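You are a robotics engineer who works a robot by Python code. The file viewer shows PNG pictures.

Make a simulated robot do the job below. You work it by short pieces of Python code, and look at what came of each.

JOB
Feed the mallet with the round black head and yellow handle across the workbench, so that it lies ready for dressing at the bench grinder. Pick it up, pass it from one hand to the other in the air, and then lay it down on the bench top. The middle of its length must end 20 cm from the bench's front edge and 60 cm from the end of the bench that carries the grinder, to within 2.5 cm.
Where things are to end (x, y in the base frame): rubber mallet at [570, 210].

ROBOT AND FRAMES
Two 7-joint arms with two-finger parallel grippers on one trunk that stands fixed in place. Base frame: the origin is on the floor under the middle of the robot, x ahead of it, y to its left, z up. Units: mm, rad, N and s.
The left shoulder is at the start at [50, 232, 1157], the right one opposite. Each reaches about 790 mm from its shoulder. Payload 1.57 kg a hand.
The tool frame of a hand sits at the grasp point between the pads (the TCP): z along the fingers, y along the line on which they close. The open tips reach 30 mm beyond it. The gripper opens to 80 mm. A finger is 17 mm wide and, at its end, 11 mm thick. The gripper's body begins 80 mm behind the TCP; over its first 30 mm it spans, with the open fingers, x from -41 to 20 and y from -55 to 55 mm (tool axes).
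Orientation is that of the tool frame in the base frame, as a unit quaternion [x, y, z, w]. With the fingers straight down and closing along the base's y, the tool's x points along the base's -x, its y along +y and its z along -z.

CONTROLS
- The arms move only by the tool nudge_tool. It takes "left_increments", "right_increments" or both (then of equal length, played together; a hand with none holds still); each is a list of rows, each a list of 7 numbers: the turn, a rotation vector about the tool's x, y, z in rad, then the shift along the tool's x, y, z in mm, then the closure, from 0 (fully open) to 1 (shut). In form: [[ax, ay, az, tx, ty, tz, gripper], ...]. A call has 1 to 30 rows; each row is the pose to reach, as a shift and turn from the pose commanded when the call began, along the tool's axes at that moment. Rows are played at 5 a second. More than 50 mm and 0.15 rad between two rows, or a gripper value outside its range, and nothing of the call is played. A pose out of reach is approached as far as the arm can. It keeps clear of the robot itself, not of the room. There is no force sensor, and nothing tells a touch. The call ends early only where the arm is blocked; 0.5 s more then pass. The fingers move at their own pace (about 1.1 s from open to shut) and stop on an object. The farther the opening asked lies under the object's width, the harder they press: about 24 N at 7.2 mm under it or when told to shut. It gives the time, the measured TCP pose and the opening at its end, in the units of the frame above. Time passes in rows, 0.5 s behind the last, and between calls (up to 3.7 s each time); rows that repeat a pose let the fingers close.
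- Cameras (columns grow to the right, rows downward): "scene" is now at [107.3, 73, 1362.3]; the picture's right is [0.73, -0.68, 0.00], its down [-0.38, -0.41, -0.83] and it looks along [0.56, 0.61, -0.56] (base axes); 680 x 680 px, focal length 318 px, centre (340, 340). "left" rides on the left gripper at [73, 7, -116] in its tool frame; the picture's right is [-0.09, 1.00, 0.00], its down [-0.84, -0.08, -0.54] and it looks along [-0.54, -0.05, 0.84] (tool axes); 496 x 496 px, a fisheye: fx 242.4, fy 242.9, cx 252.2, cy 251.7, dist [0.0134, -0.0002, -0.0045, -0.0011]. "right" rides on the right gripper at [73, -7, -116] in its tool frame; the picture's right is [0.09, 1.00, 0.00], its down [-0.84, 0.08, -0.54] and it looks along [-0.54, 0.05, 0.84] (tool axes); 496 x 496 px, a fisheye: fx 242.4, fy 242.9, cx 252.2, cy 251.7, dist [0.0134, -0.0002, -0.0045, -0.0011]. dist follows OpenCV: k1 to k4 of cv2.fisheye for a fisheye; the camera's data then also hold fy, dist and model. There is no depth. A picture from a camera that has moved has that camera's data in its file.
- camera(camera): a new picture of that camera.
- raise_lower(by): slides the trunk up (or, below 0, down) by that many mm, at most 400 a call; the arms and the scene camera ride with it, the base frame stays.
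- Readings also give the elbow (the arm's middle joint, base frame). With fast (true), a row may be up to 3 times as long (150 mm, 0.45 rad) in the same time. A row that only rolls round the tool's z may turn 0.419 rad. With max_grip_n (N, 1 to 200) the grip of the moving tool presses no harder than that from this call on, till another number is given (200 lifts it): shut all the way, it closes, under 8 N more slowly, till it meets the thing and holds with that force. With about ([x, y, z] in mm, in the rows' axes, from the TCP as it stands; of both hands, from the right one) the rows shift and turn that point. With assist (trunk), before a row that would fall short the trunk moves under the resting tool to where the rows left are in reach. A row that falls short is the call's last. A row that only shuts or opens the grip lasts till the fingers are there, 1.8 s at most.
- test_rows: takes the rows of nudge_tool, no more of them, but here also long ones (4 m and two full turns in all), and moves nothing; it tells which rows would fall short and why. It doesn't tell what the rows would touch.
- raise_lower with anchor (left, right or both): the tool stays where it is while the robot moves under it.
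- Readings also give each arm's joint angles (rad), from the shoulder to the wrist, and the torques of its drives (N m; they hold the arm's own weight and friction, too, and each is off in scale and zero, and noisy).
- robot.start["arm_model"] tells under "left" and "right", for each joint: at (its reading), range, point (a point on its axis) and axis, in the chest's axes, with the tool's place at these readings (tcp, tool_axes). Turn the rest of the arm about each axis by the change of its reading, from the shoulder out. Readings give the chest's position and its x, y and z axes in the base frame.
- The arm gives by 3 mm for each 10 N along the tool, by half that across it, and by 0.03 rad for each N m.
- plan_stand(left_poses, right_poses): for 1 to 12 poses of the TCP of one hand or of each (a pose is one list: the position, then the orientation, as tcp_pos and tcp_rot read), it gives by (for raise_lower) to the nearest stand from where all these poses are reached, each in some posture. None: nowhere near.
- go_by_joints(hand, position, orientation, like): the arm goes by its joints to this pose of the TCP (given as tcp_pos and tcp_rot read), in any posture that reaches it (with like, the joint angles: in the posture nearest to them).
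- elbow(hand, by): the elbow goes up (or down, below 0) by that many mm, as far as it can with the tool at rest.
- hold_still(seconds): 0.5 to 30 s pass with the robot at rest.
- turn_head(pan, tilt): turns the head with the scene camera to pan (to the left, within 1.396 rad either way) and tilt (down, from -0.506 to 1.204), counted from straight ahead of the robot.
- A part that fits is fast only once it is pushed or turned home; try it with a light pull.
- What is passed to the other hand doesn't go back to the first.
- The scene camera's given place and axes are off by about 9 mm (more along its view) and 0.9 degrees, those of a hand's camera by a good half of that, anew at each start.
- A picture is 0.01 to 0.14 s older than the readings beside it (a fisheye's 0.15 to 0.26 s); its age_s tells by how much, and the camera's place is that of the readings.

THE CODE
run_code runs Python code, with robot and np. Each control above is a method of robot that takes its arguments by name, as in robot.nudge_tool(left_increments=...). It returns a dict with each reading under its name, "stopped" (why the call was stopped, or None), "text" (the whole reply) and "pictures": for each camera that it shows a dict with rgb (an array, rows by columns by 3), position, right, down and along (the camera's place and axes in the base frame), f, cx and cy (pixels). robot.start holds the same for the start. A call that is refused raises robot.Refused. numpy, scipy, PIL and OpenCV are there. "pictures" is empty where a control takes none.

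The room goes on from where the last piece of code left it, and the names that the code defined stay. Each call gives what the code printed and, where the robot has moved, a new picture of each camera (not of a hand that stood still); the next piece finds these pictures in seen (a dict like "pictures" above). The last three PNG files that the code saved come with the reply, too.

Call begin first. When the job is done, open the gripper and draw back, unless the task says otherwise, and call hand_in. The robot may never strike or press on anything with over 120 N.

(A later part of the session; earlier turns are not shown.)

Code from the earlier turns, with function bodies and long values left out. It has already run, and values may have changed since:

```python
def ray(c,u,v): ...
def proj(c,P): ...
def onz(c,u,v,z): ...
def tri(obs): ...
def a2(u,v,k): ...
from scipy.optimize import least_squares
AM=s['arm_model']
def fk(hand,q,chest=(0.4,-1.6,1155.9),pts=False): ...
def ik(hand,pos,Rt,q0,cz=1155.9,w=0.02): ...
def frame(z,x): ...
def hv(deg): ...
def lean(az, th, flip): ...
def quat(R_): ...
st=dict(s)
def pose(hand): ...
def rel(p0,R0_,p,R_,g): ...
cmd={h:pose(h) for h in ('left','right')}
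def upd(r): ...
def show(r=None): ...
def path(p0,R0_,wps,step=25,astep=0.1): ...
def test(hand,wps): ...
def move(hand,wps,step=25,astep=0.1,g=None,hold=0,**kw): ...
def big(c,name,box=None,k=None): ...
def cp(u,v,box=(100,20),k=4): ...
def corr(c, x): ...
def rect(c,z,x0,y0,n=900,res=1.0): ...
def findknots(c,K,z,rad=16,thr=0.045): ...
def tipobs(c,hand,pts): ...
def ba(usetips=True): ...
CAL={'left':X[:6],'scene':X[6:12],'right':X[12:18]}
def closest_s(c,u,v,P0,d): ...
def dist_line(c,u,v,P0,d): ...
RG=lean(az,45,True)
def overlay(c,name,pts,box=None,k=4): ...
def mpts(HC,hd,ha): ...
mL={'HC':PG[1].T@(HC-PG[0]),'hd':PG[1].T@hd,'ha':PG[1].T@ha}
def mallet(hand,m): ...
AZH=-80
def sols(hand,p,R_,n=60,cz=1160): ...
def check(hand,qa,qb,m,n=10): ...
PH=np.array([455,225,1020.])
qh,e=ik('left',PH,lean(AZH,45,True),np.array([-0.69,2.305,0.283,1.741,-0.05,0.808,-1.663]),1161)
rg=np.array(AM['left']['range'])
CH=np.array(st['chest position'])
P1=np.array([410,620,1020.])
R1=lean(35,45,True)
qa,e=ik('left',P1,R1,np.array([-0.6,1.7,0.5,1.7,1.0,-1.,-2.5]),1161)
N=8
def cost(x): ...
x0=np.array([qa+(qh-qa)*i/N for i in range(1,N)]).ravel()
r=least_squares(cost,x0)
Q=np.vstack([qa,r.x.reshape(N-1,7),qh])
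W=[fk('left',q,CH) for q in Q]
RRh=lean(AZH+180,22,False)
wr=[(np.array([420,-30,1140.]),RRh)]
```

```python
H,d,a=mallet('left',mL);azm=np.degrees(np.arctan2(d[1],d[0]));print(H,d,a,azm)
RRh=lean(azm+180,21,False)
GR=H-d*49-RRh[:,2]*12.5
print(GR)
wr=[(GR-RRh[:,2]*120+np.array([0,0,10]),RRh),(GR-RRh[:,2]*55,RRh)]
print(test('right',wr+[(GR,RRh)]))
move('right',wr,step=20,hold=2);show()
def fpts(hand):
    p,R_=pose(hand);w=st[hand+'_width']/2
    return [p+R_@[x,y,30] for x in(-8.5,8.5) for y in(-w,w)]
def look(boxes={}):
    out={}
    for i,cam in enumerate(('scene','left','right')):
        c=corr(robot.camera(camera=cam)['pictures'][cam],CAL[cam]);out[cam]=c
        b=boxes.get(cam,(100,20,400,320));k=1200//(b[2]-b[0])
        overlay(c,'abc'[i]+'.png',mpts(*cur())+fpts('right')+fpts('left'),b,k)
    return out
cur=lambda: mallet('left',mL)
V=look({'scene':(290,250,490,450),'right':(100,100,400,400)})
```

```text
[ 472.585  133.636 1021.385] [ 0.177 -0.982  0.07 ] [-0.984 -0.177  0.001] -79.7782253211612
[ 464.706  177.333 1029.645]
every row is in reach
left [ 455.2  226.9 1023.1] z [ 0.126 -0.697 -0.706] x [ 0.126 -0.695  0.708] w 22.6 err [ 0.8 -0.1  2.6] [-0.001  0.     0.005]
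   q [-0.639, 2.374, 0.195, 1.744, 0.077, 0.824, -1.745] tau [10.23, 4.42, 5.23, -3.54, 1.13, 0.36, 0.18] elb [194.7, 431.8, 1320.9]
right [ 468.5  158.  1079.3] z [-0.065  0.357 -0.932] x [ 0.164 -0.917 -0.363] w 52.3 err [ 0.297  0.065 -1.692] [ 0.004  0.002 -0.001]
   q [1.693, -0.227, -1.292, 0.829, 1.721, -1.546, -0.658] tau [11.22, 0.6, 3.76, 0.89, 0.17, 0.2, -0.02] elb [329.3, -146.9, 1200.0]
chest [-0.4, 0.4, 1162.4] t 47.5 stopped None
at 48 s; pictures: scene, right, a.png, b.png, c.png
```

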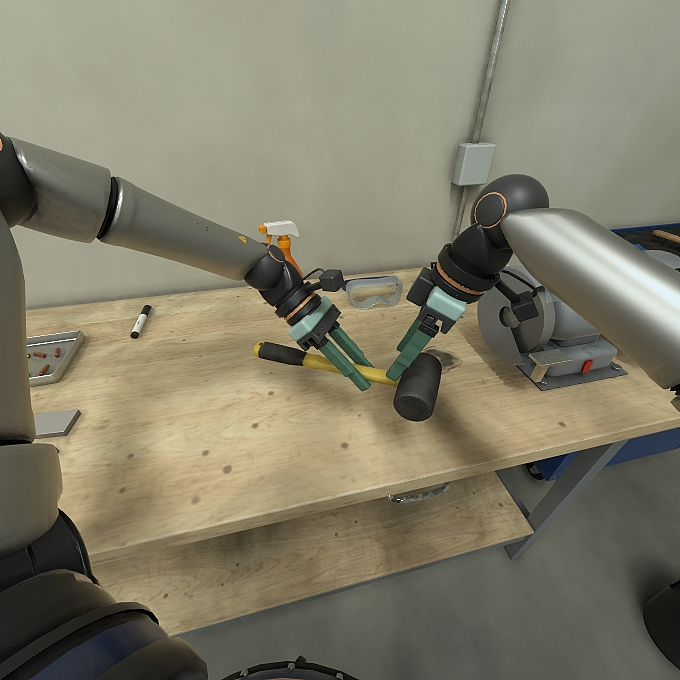

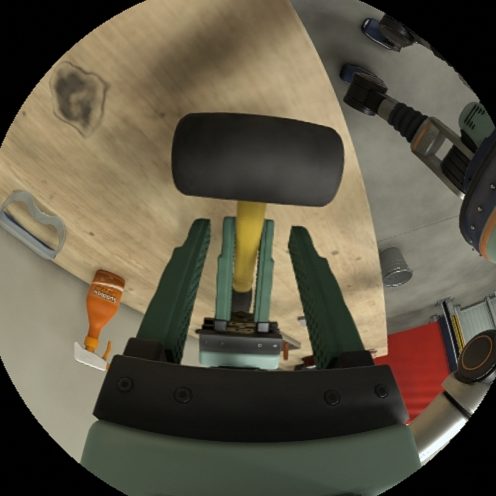

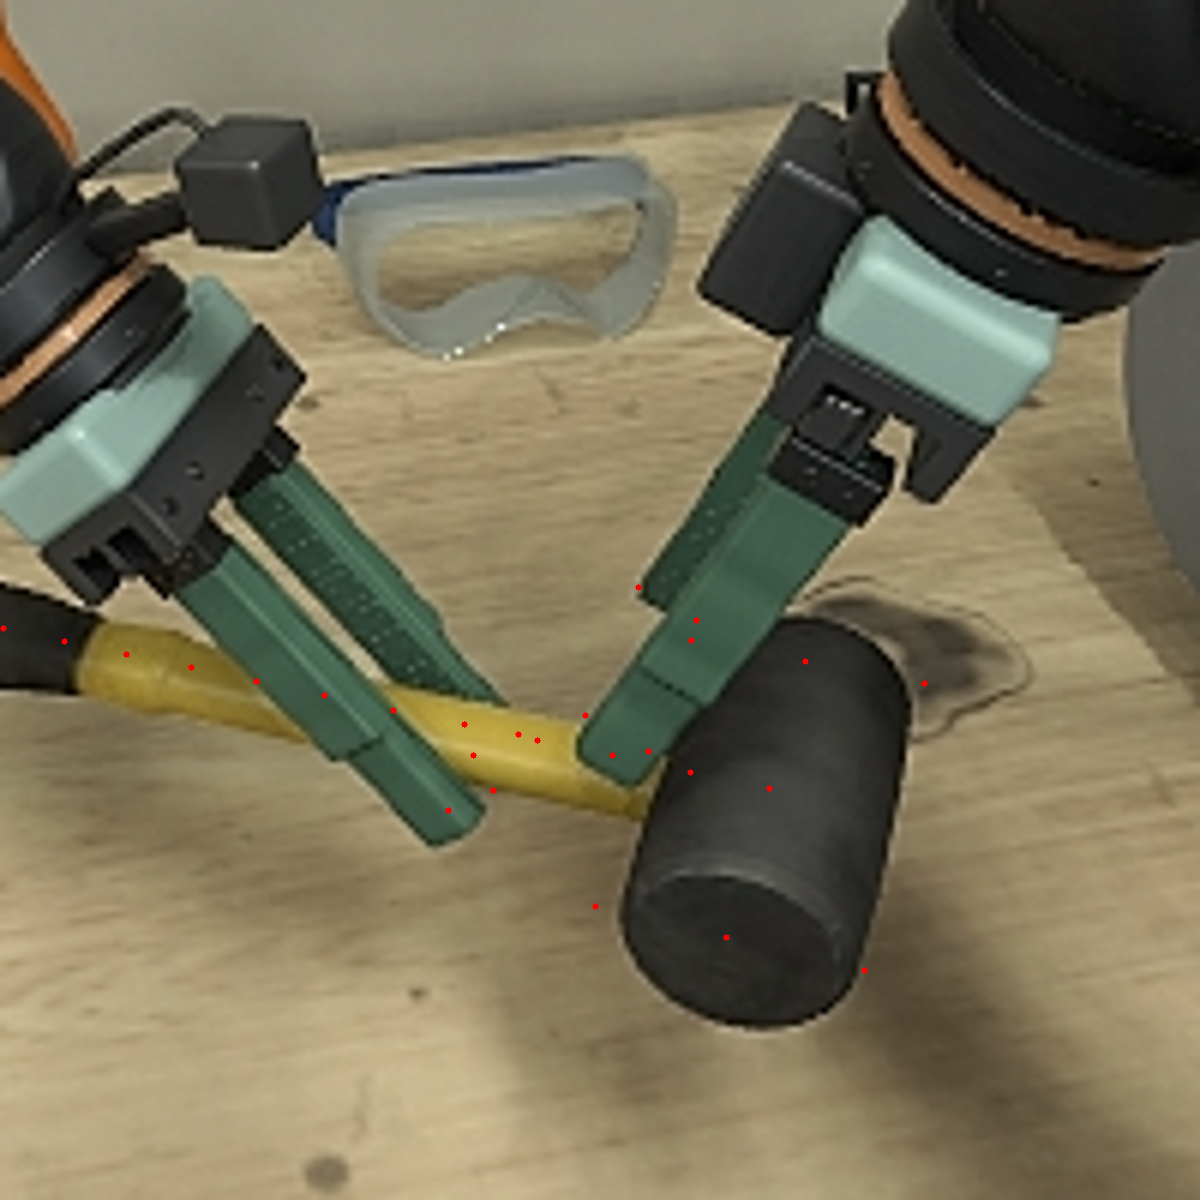

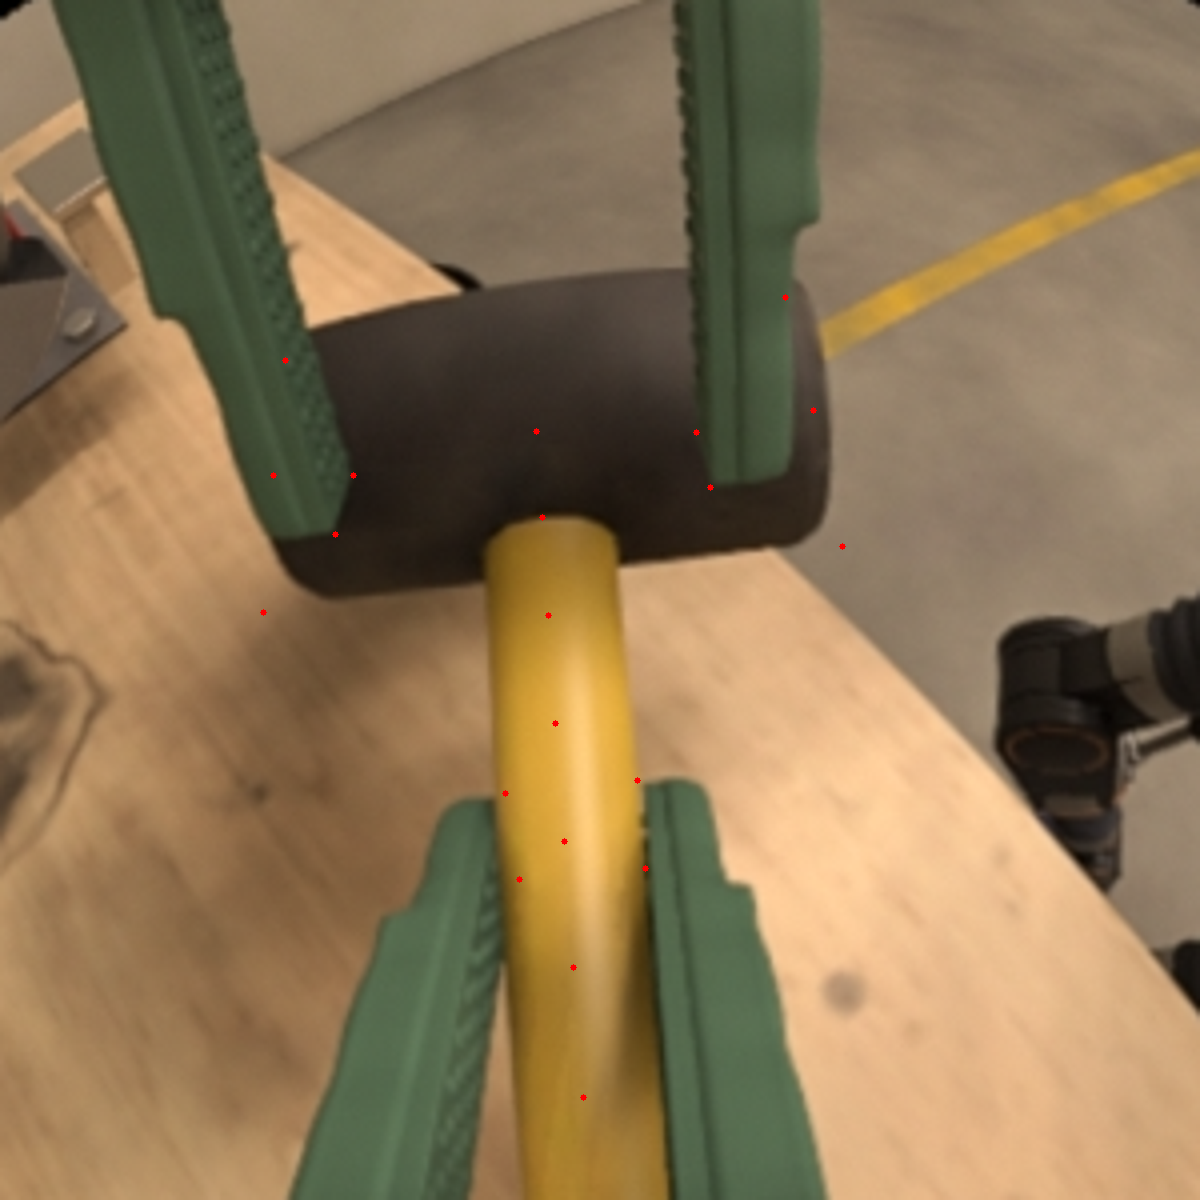

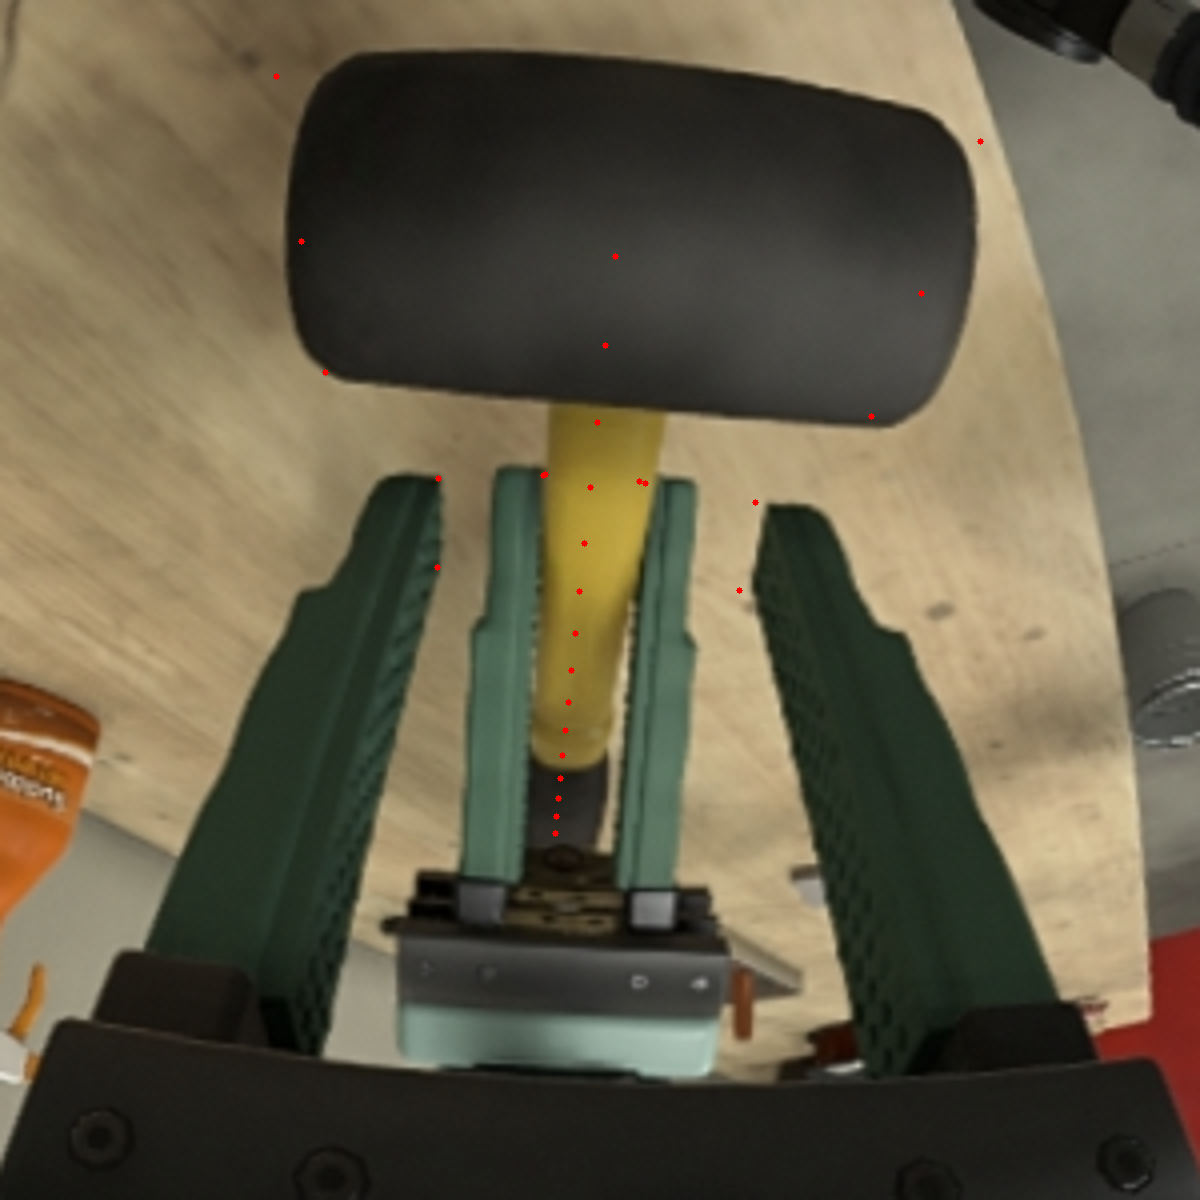

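```python
H,d,a=mallet('left',mL)
GR=H-d*49-RRh[:,2]*12.5
GRc=GR-(pose('right')[0]-cmd['right'][0])
move('right',[(GRc,RRh)],step=8,hold=2);show();print(pose('right')[0]-GR)
V=look({'scene':(310,280,460,430),'right':(100,100,400,400)})
```

```text
left [ 455.2  226.8 1023.1] z [ 0.126 -0.697 -0.706] x [ 0.126 -0.695  0.708] w 22.6 err [ 0.8 -0.2  2.6] [-0.001  0.     0.005]
   q [-0.628, 2.375, 0.194, 1.744, 0.079, 0.831, -1.738] tau [10.4, 4.43, 5.25, -3.54, 1.17, 0.33, 0.2] elb [190.5, 432.5, 1322.1]
right [ 464.3  176.4 1030.1] z [-0.064  0.356 -0.932] x [ 0.164 -0.918 -0.361] w 52.3 err [-0.509 -1.068 -1.638] [ 0.003  0.001 -0.001]
   q [1.632, -0.262, -1.379, 0.826, 1.721, -1.447, -0.656] tau [11.06, -0.09, 3.72, 0.58, 0.14, 0.23, 0.0] elb [329.9, -138.3, 1177.9]
chest [0.3, -0.0, 1158.5] t 49.4 stopped None
[-0.806 -1.133  0.055]
at 49 s; pictures: scene, right, a.png, b.png, c.png
```

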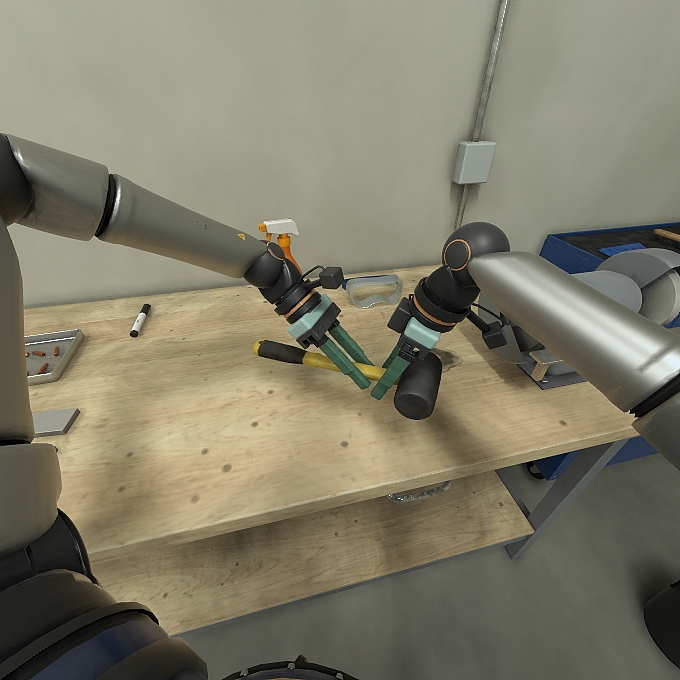

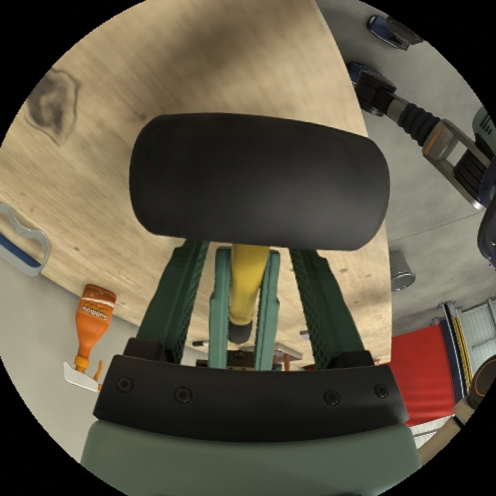

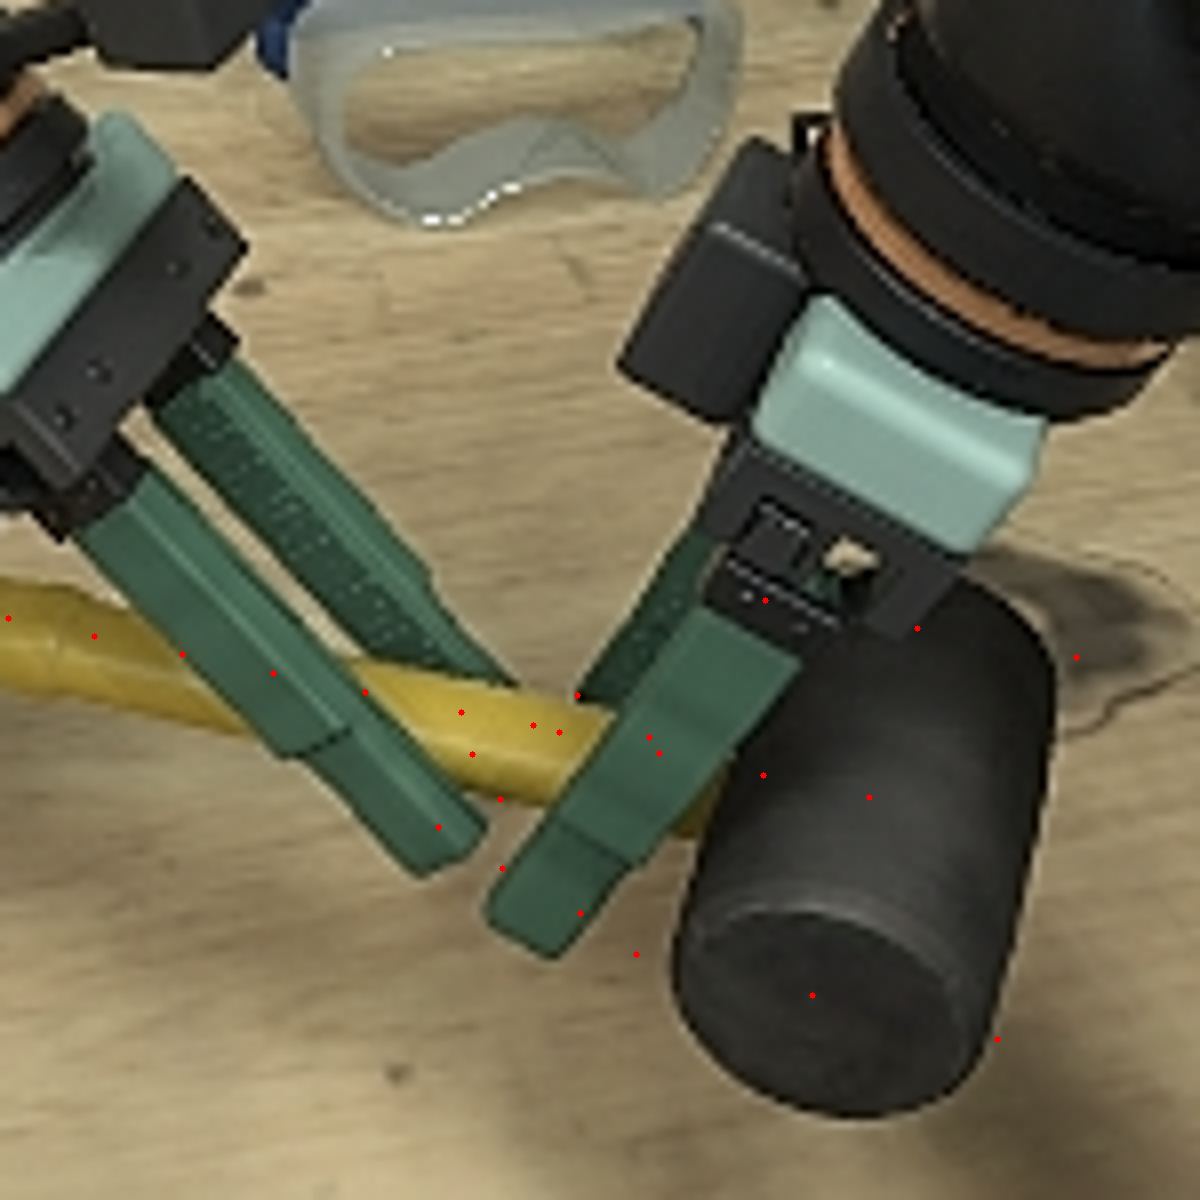

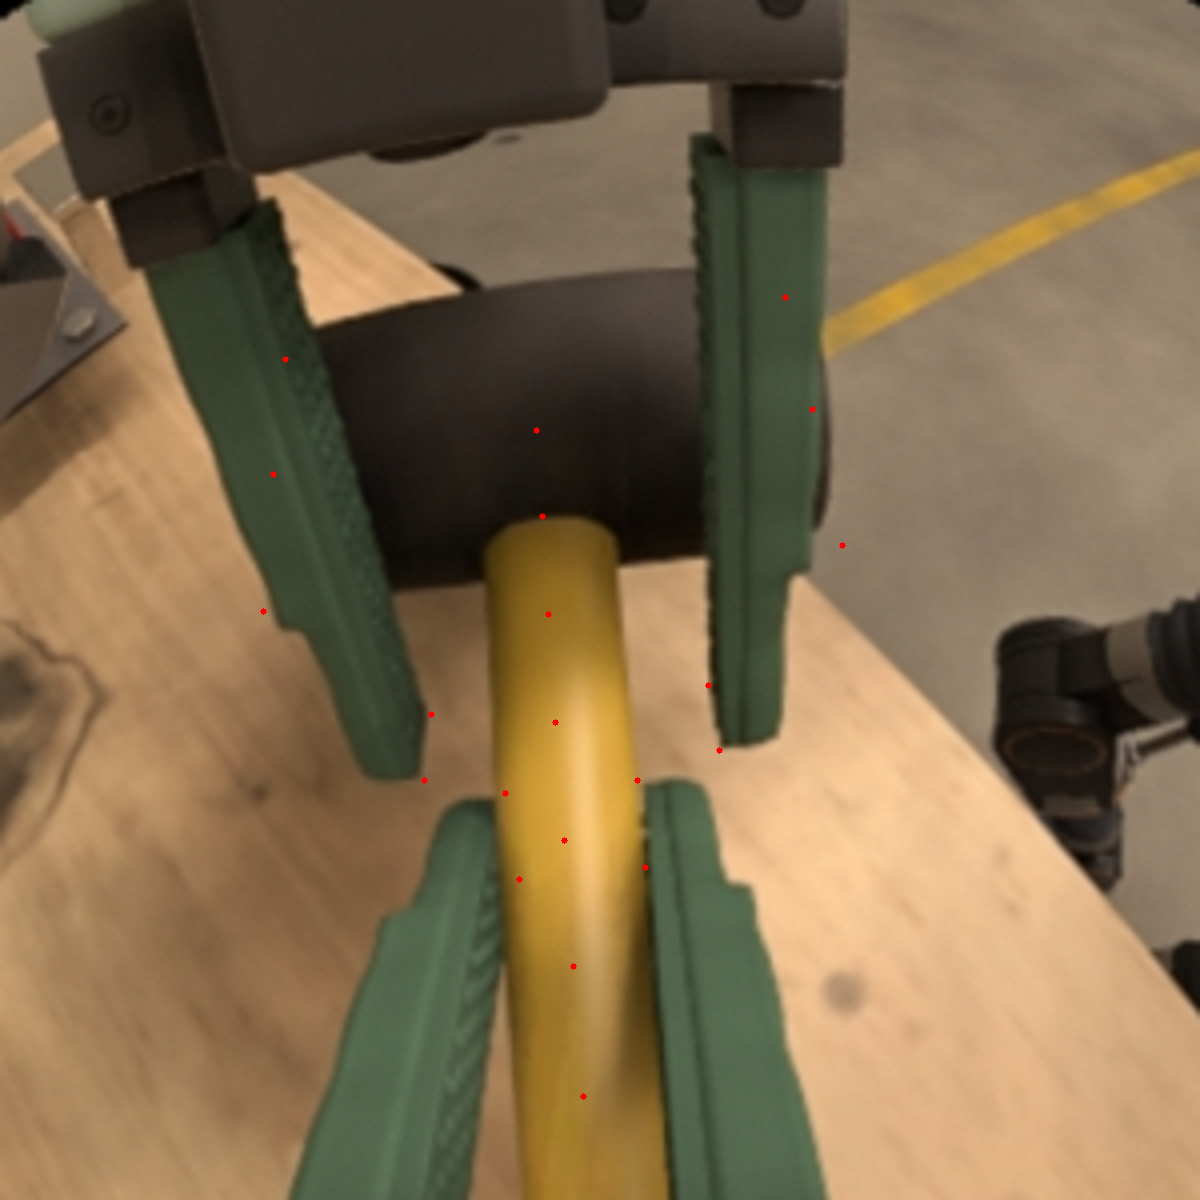

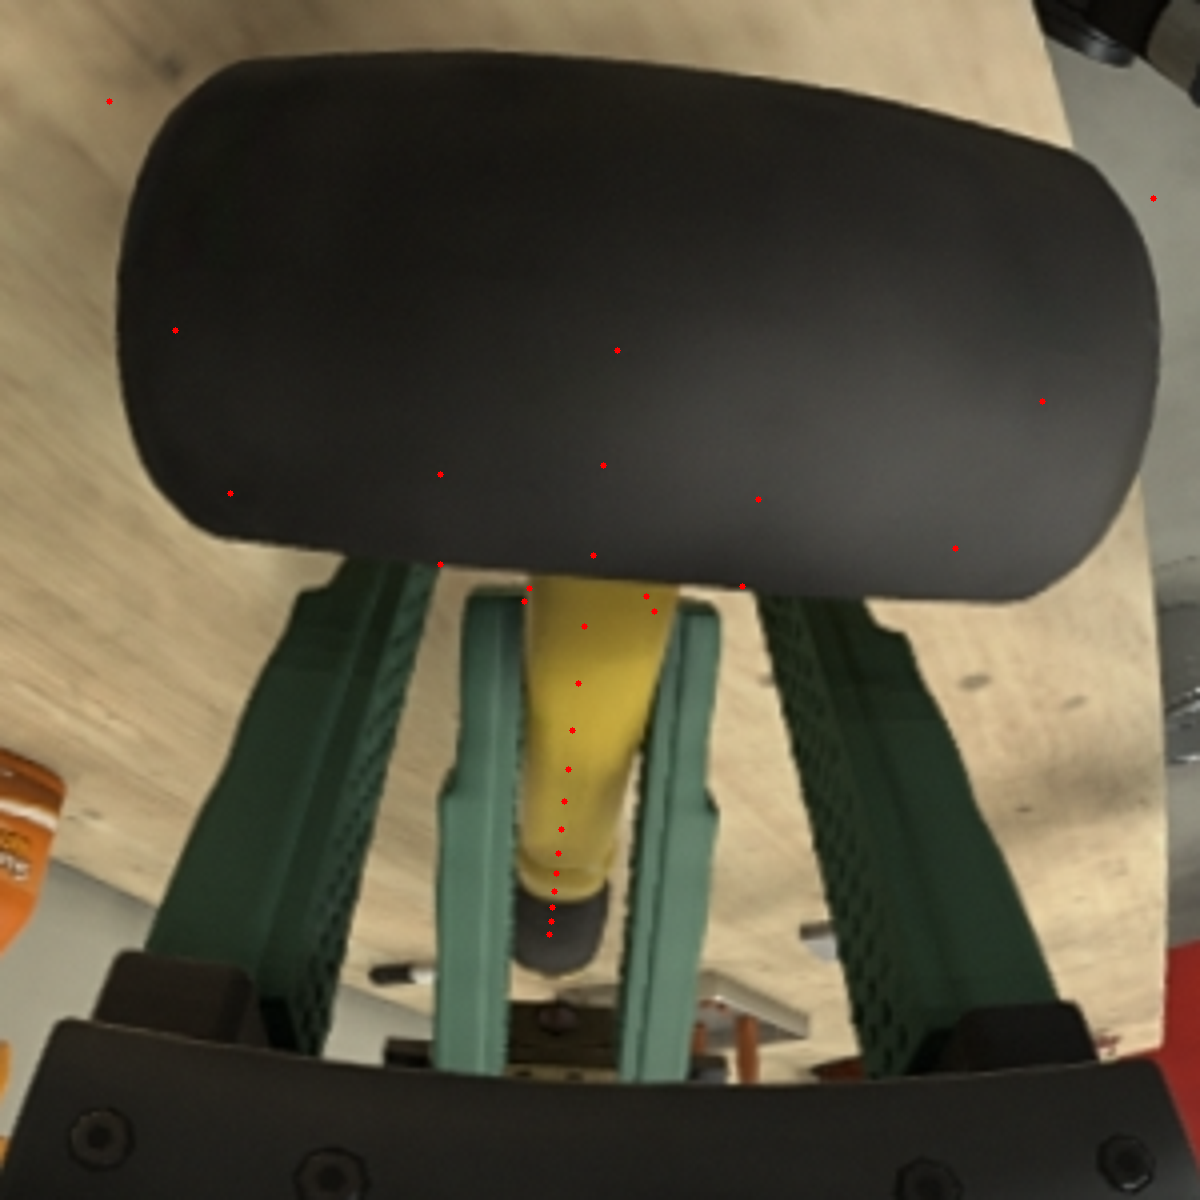

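```python
move('right',[cmd['right']],g=1.0,hold=6);show()
V=look({'scene':(310,280,460,430),'right':(100,100,400,400)})
```

```text
left [ 455.   227.  1021.9] z [ 0.126 -0.697 -0.706] x [ 0.128 -0.694  0.708] w 22.6 err [0.6 0.  1.4] [-0.002  0.001  0.006]
   q [-0.628, 2.377, 0.194, 1.744, 0.079, 0.829, -1.738] tau [10.18, 4.8, 5.24, -2.67, 1.14, 0.87, 0.16] elb [190.5, 432.5, 1322.1]
right [ 464.6  176.6 1029.8] z [-0.067  0.353 -0.933] x [ 0.167 -0.918 -0.359] w 22.7 err [-0.209 -0.868 -1.938] [0.    0.003 0.002]
   q [1.632, -0.265, -1.379, 0.817, 1.723, -1.45, -0.661] tau [11.0, 0.65, 3.64, -0.28, -0.16, 0.48, 0.0] elb [329.3, -135.4, 1178.5]
chest [0.3, -0.0, 1158.4] t 51.6 stopped None
at 52 s; pictures: scene, right, a.png, b.png, c.png
```

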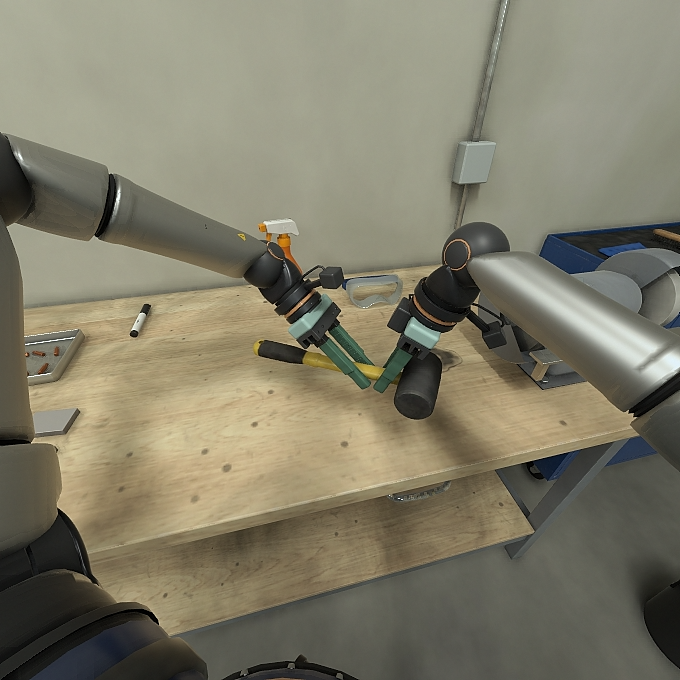

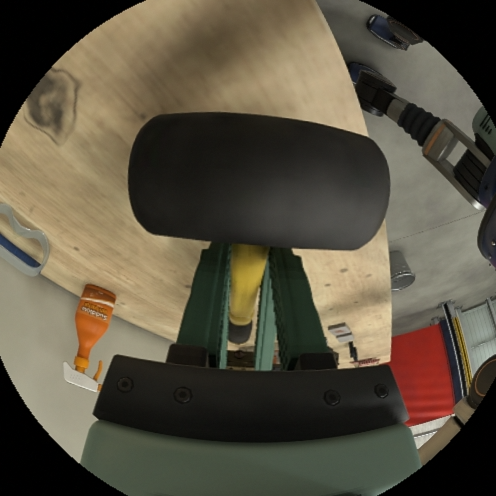

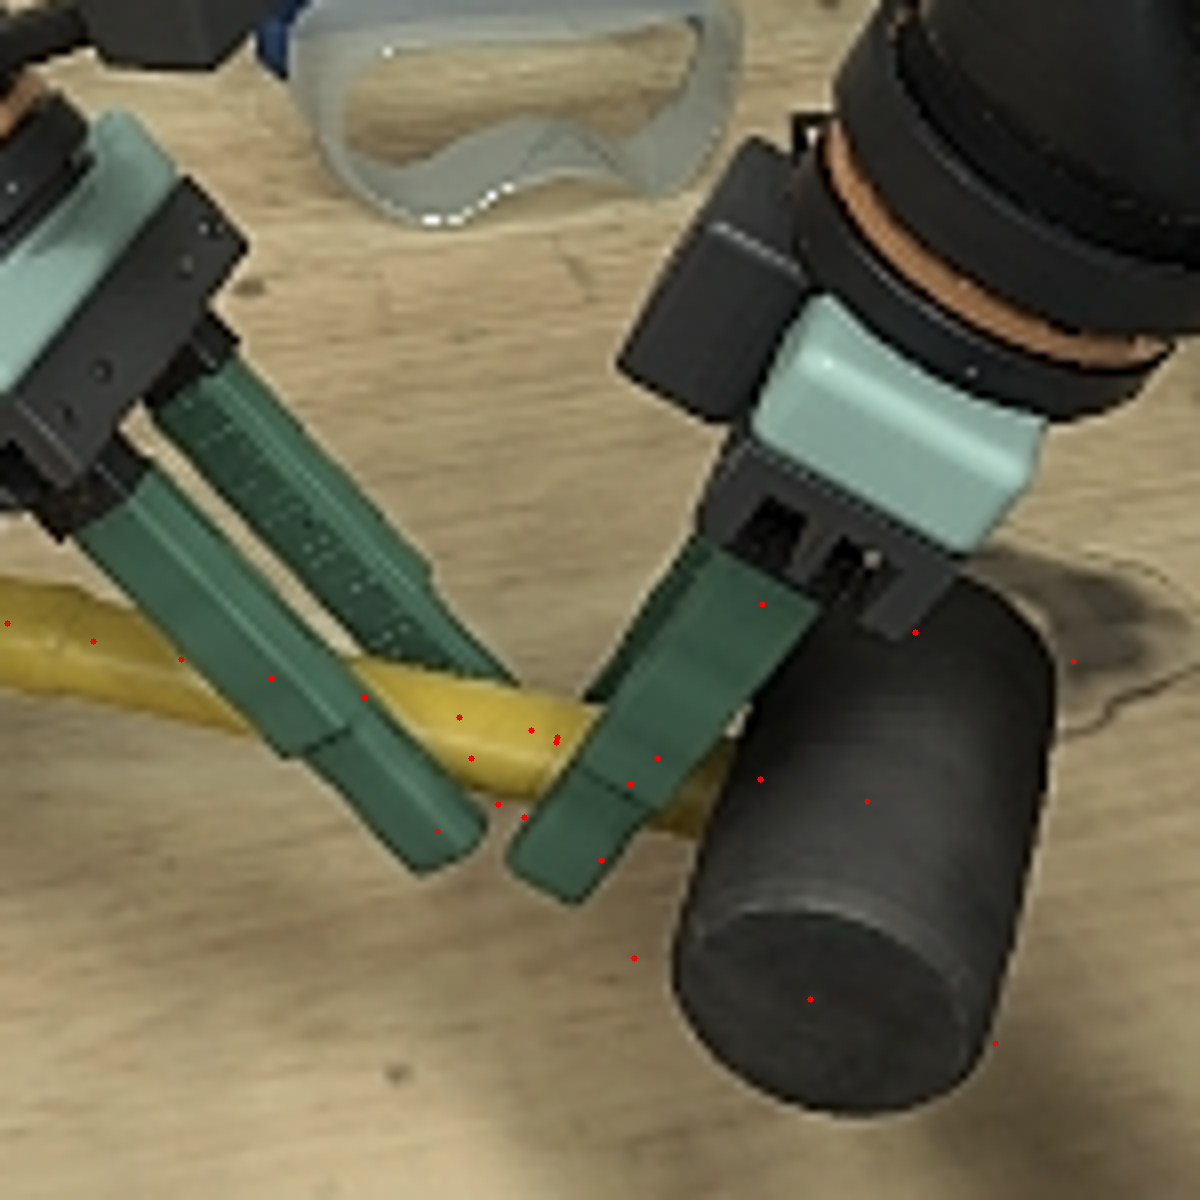

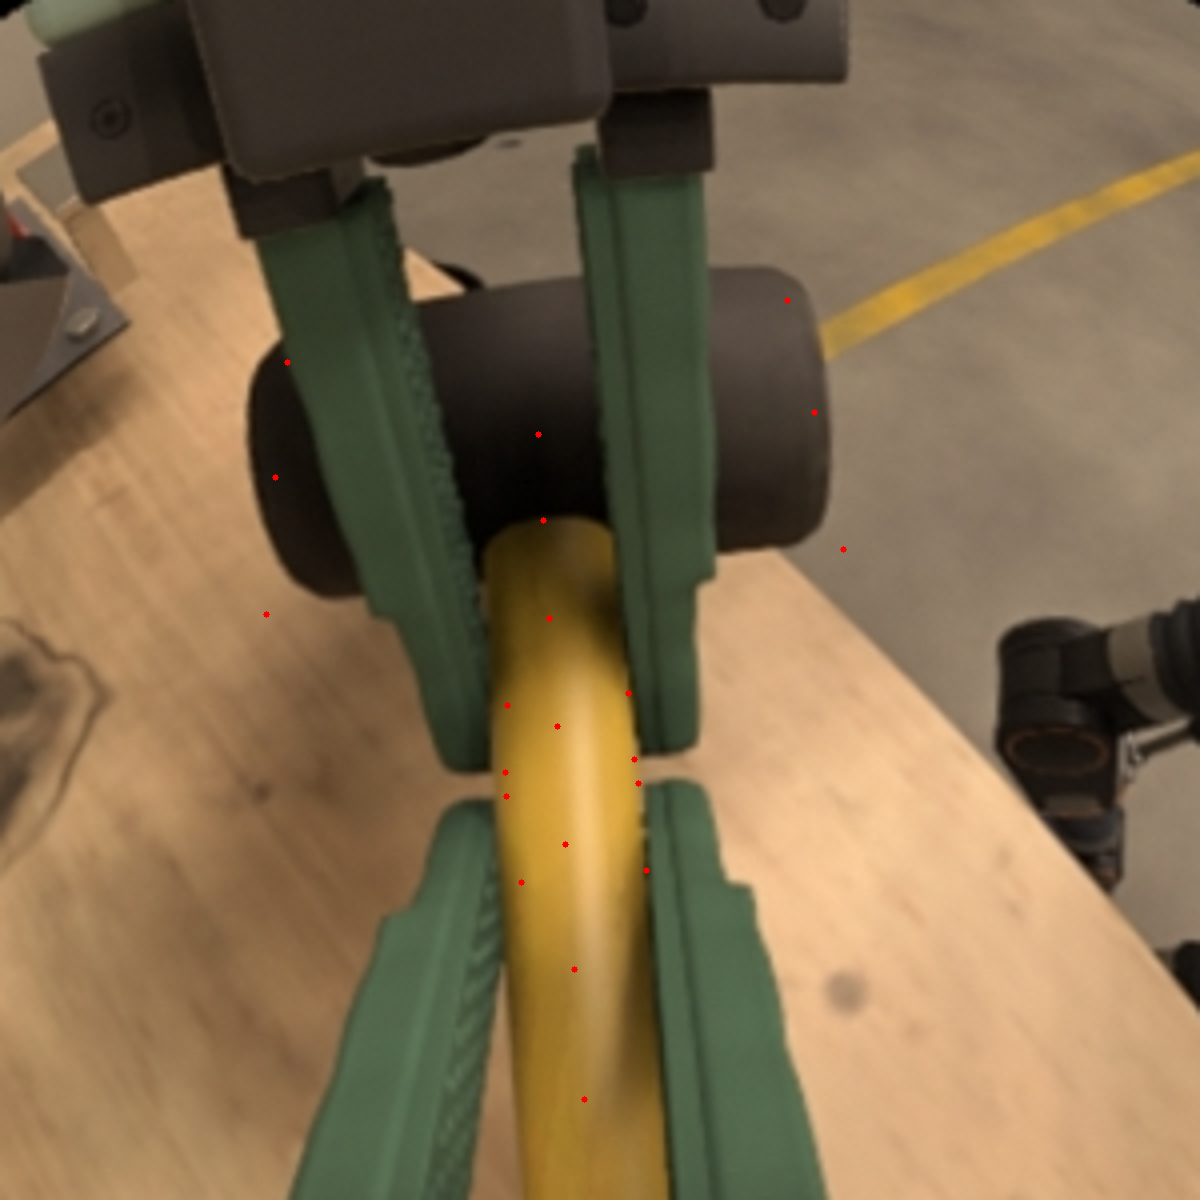

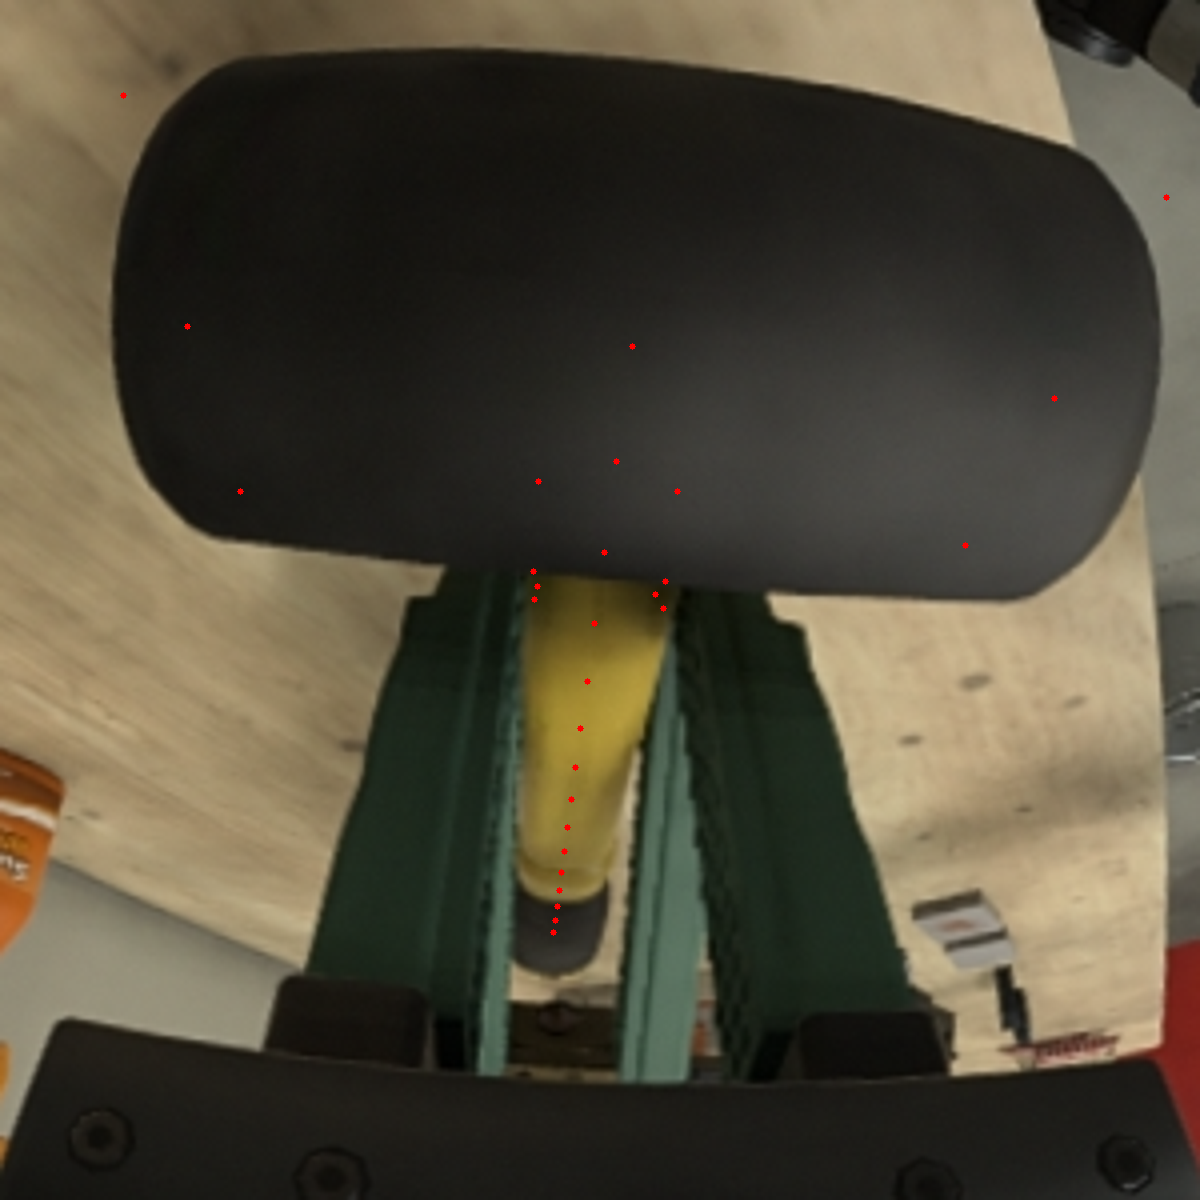

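```python
H,d,a=mallet('left',mL);p,R_=pose('right')
mR={'HC':R_.T@(H-p),'hd':R_.T@d,'ha':R_.T@a};cur=lambda: mallet('right',mR)
move('left',[cmd['left']],g=0.25,hold=5)
print(st['left_width'],st['right_width'])
pl,Rl=cmd['left']
wl=[(pl-Rl[:,2]*45,Rl),(pl+np.array([-25,120,75]),Rl)]
t=test('left',wl);print(t)
if 'every' in t: move('left',wl,step=15)
show()
V=look({'scene':(220,230,460,470),'right':(100,100,400,400)})
```

```text
59.7 22.7
every row is in reach
left [ 429.9  346.3 1098.7] z [ 0.122 -0.698 -0.705] x [ 0.122 -0.695  0.709] w 59.7 err [ 0.5 -0.7  3.2] [-0.003 -0.    -0.001]
   q [-0.344, 2.239, -0.019, 1.522, -0.052, 1.257, -1.73] tau [6.28, 8.44, 4.1, -3.69, 0.62, 0.24, 0.16] elb [129.2, 466.9, 1326.7]
right [ 464.7  178.  1028.7] z [-0.066  0.355 -0.932] x [ 0.164 -0.918 -0.362] w 22.7 err [-0.109  0.532 -3.038] [ 0.003  0.003 -0.001]
   q [1.623, -0.262, -1.384, 0.827, 1.717, -1.44, -0.656] tau [13.01, -0.12, 4.97, 0.47, 0.31, 0.39, -0.02] elb [327.7, -137.5, 1180.4]
chest [-0.4, -0.4, 1161.5] t 56.7 stopped None
at 57 s; pictures: scene, left, a.png, b.png, c.png
```

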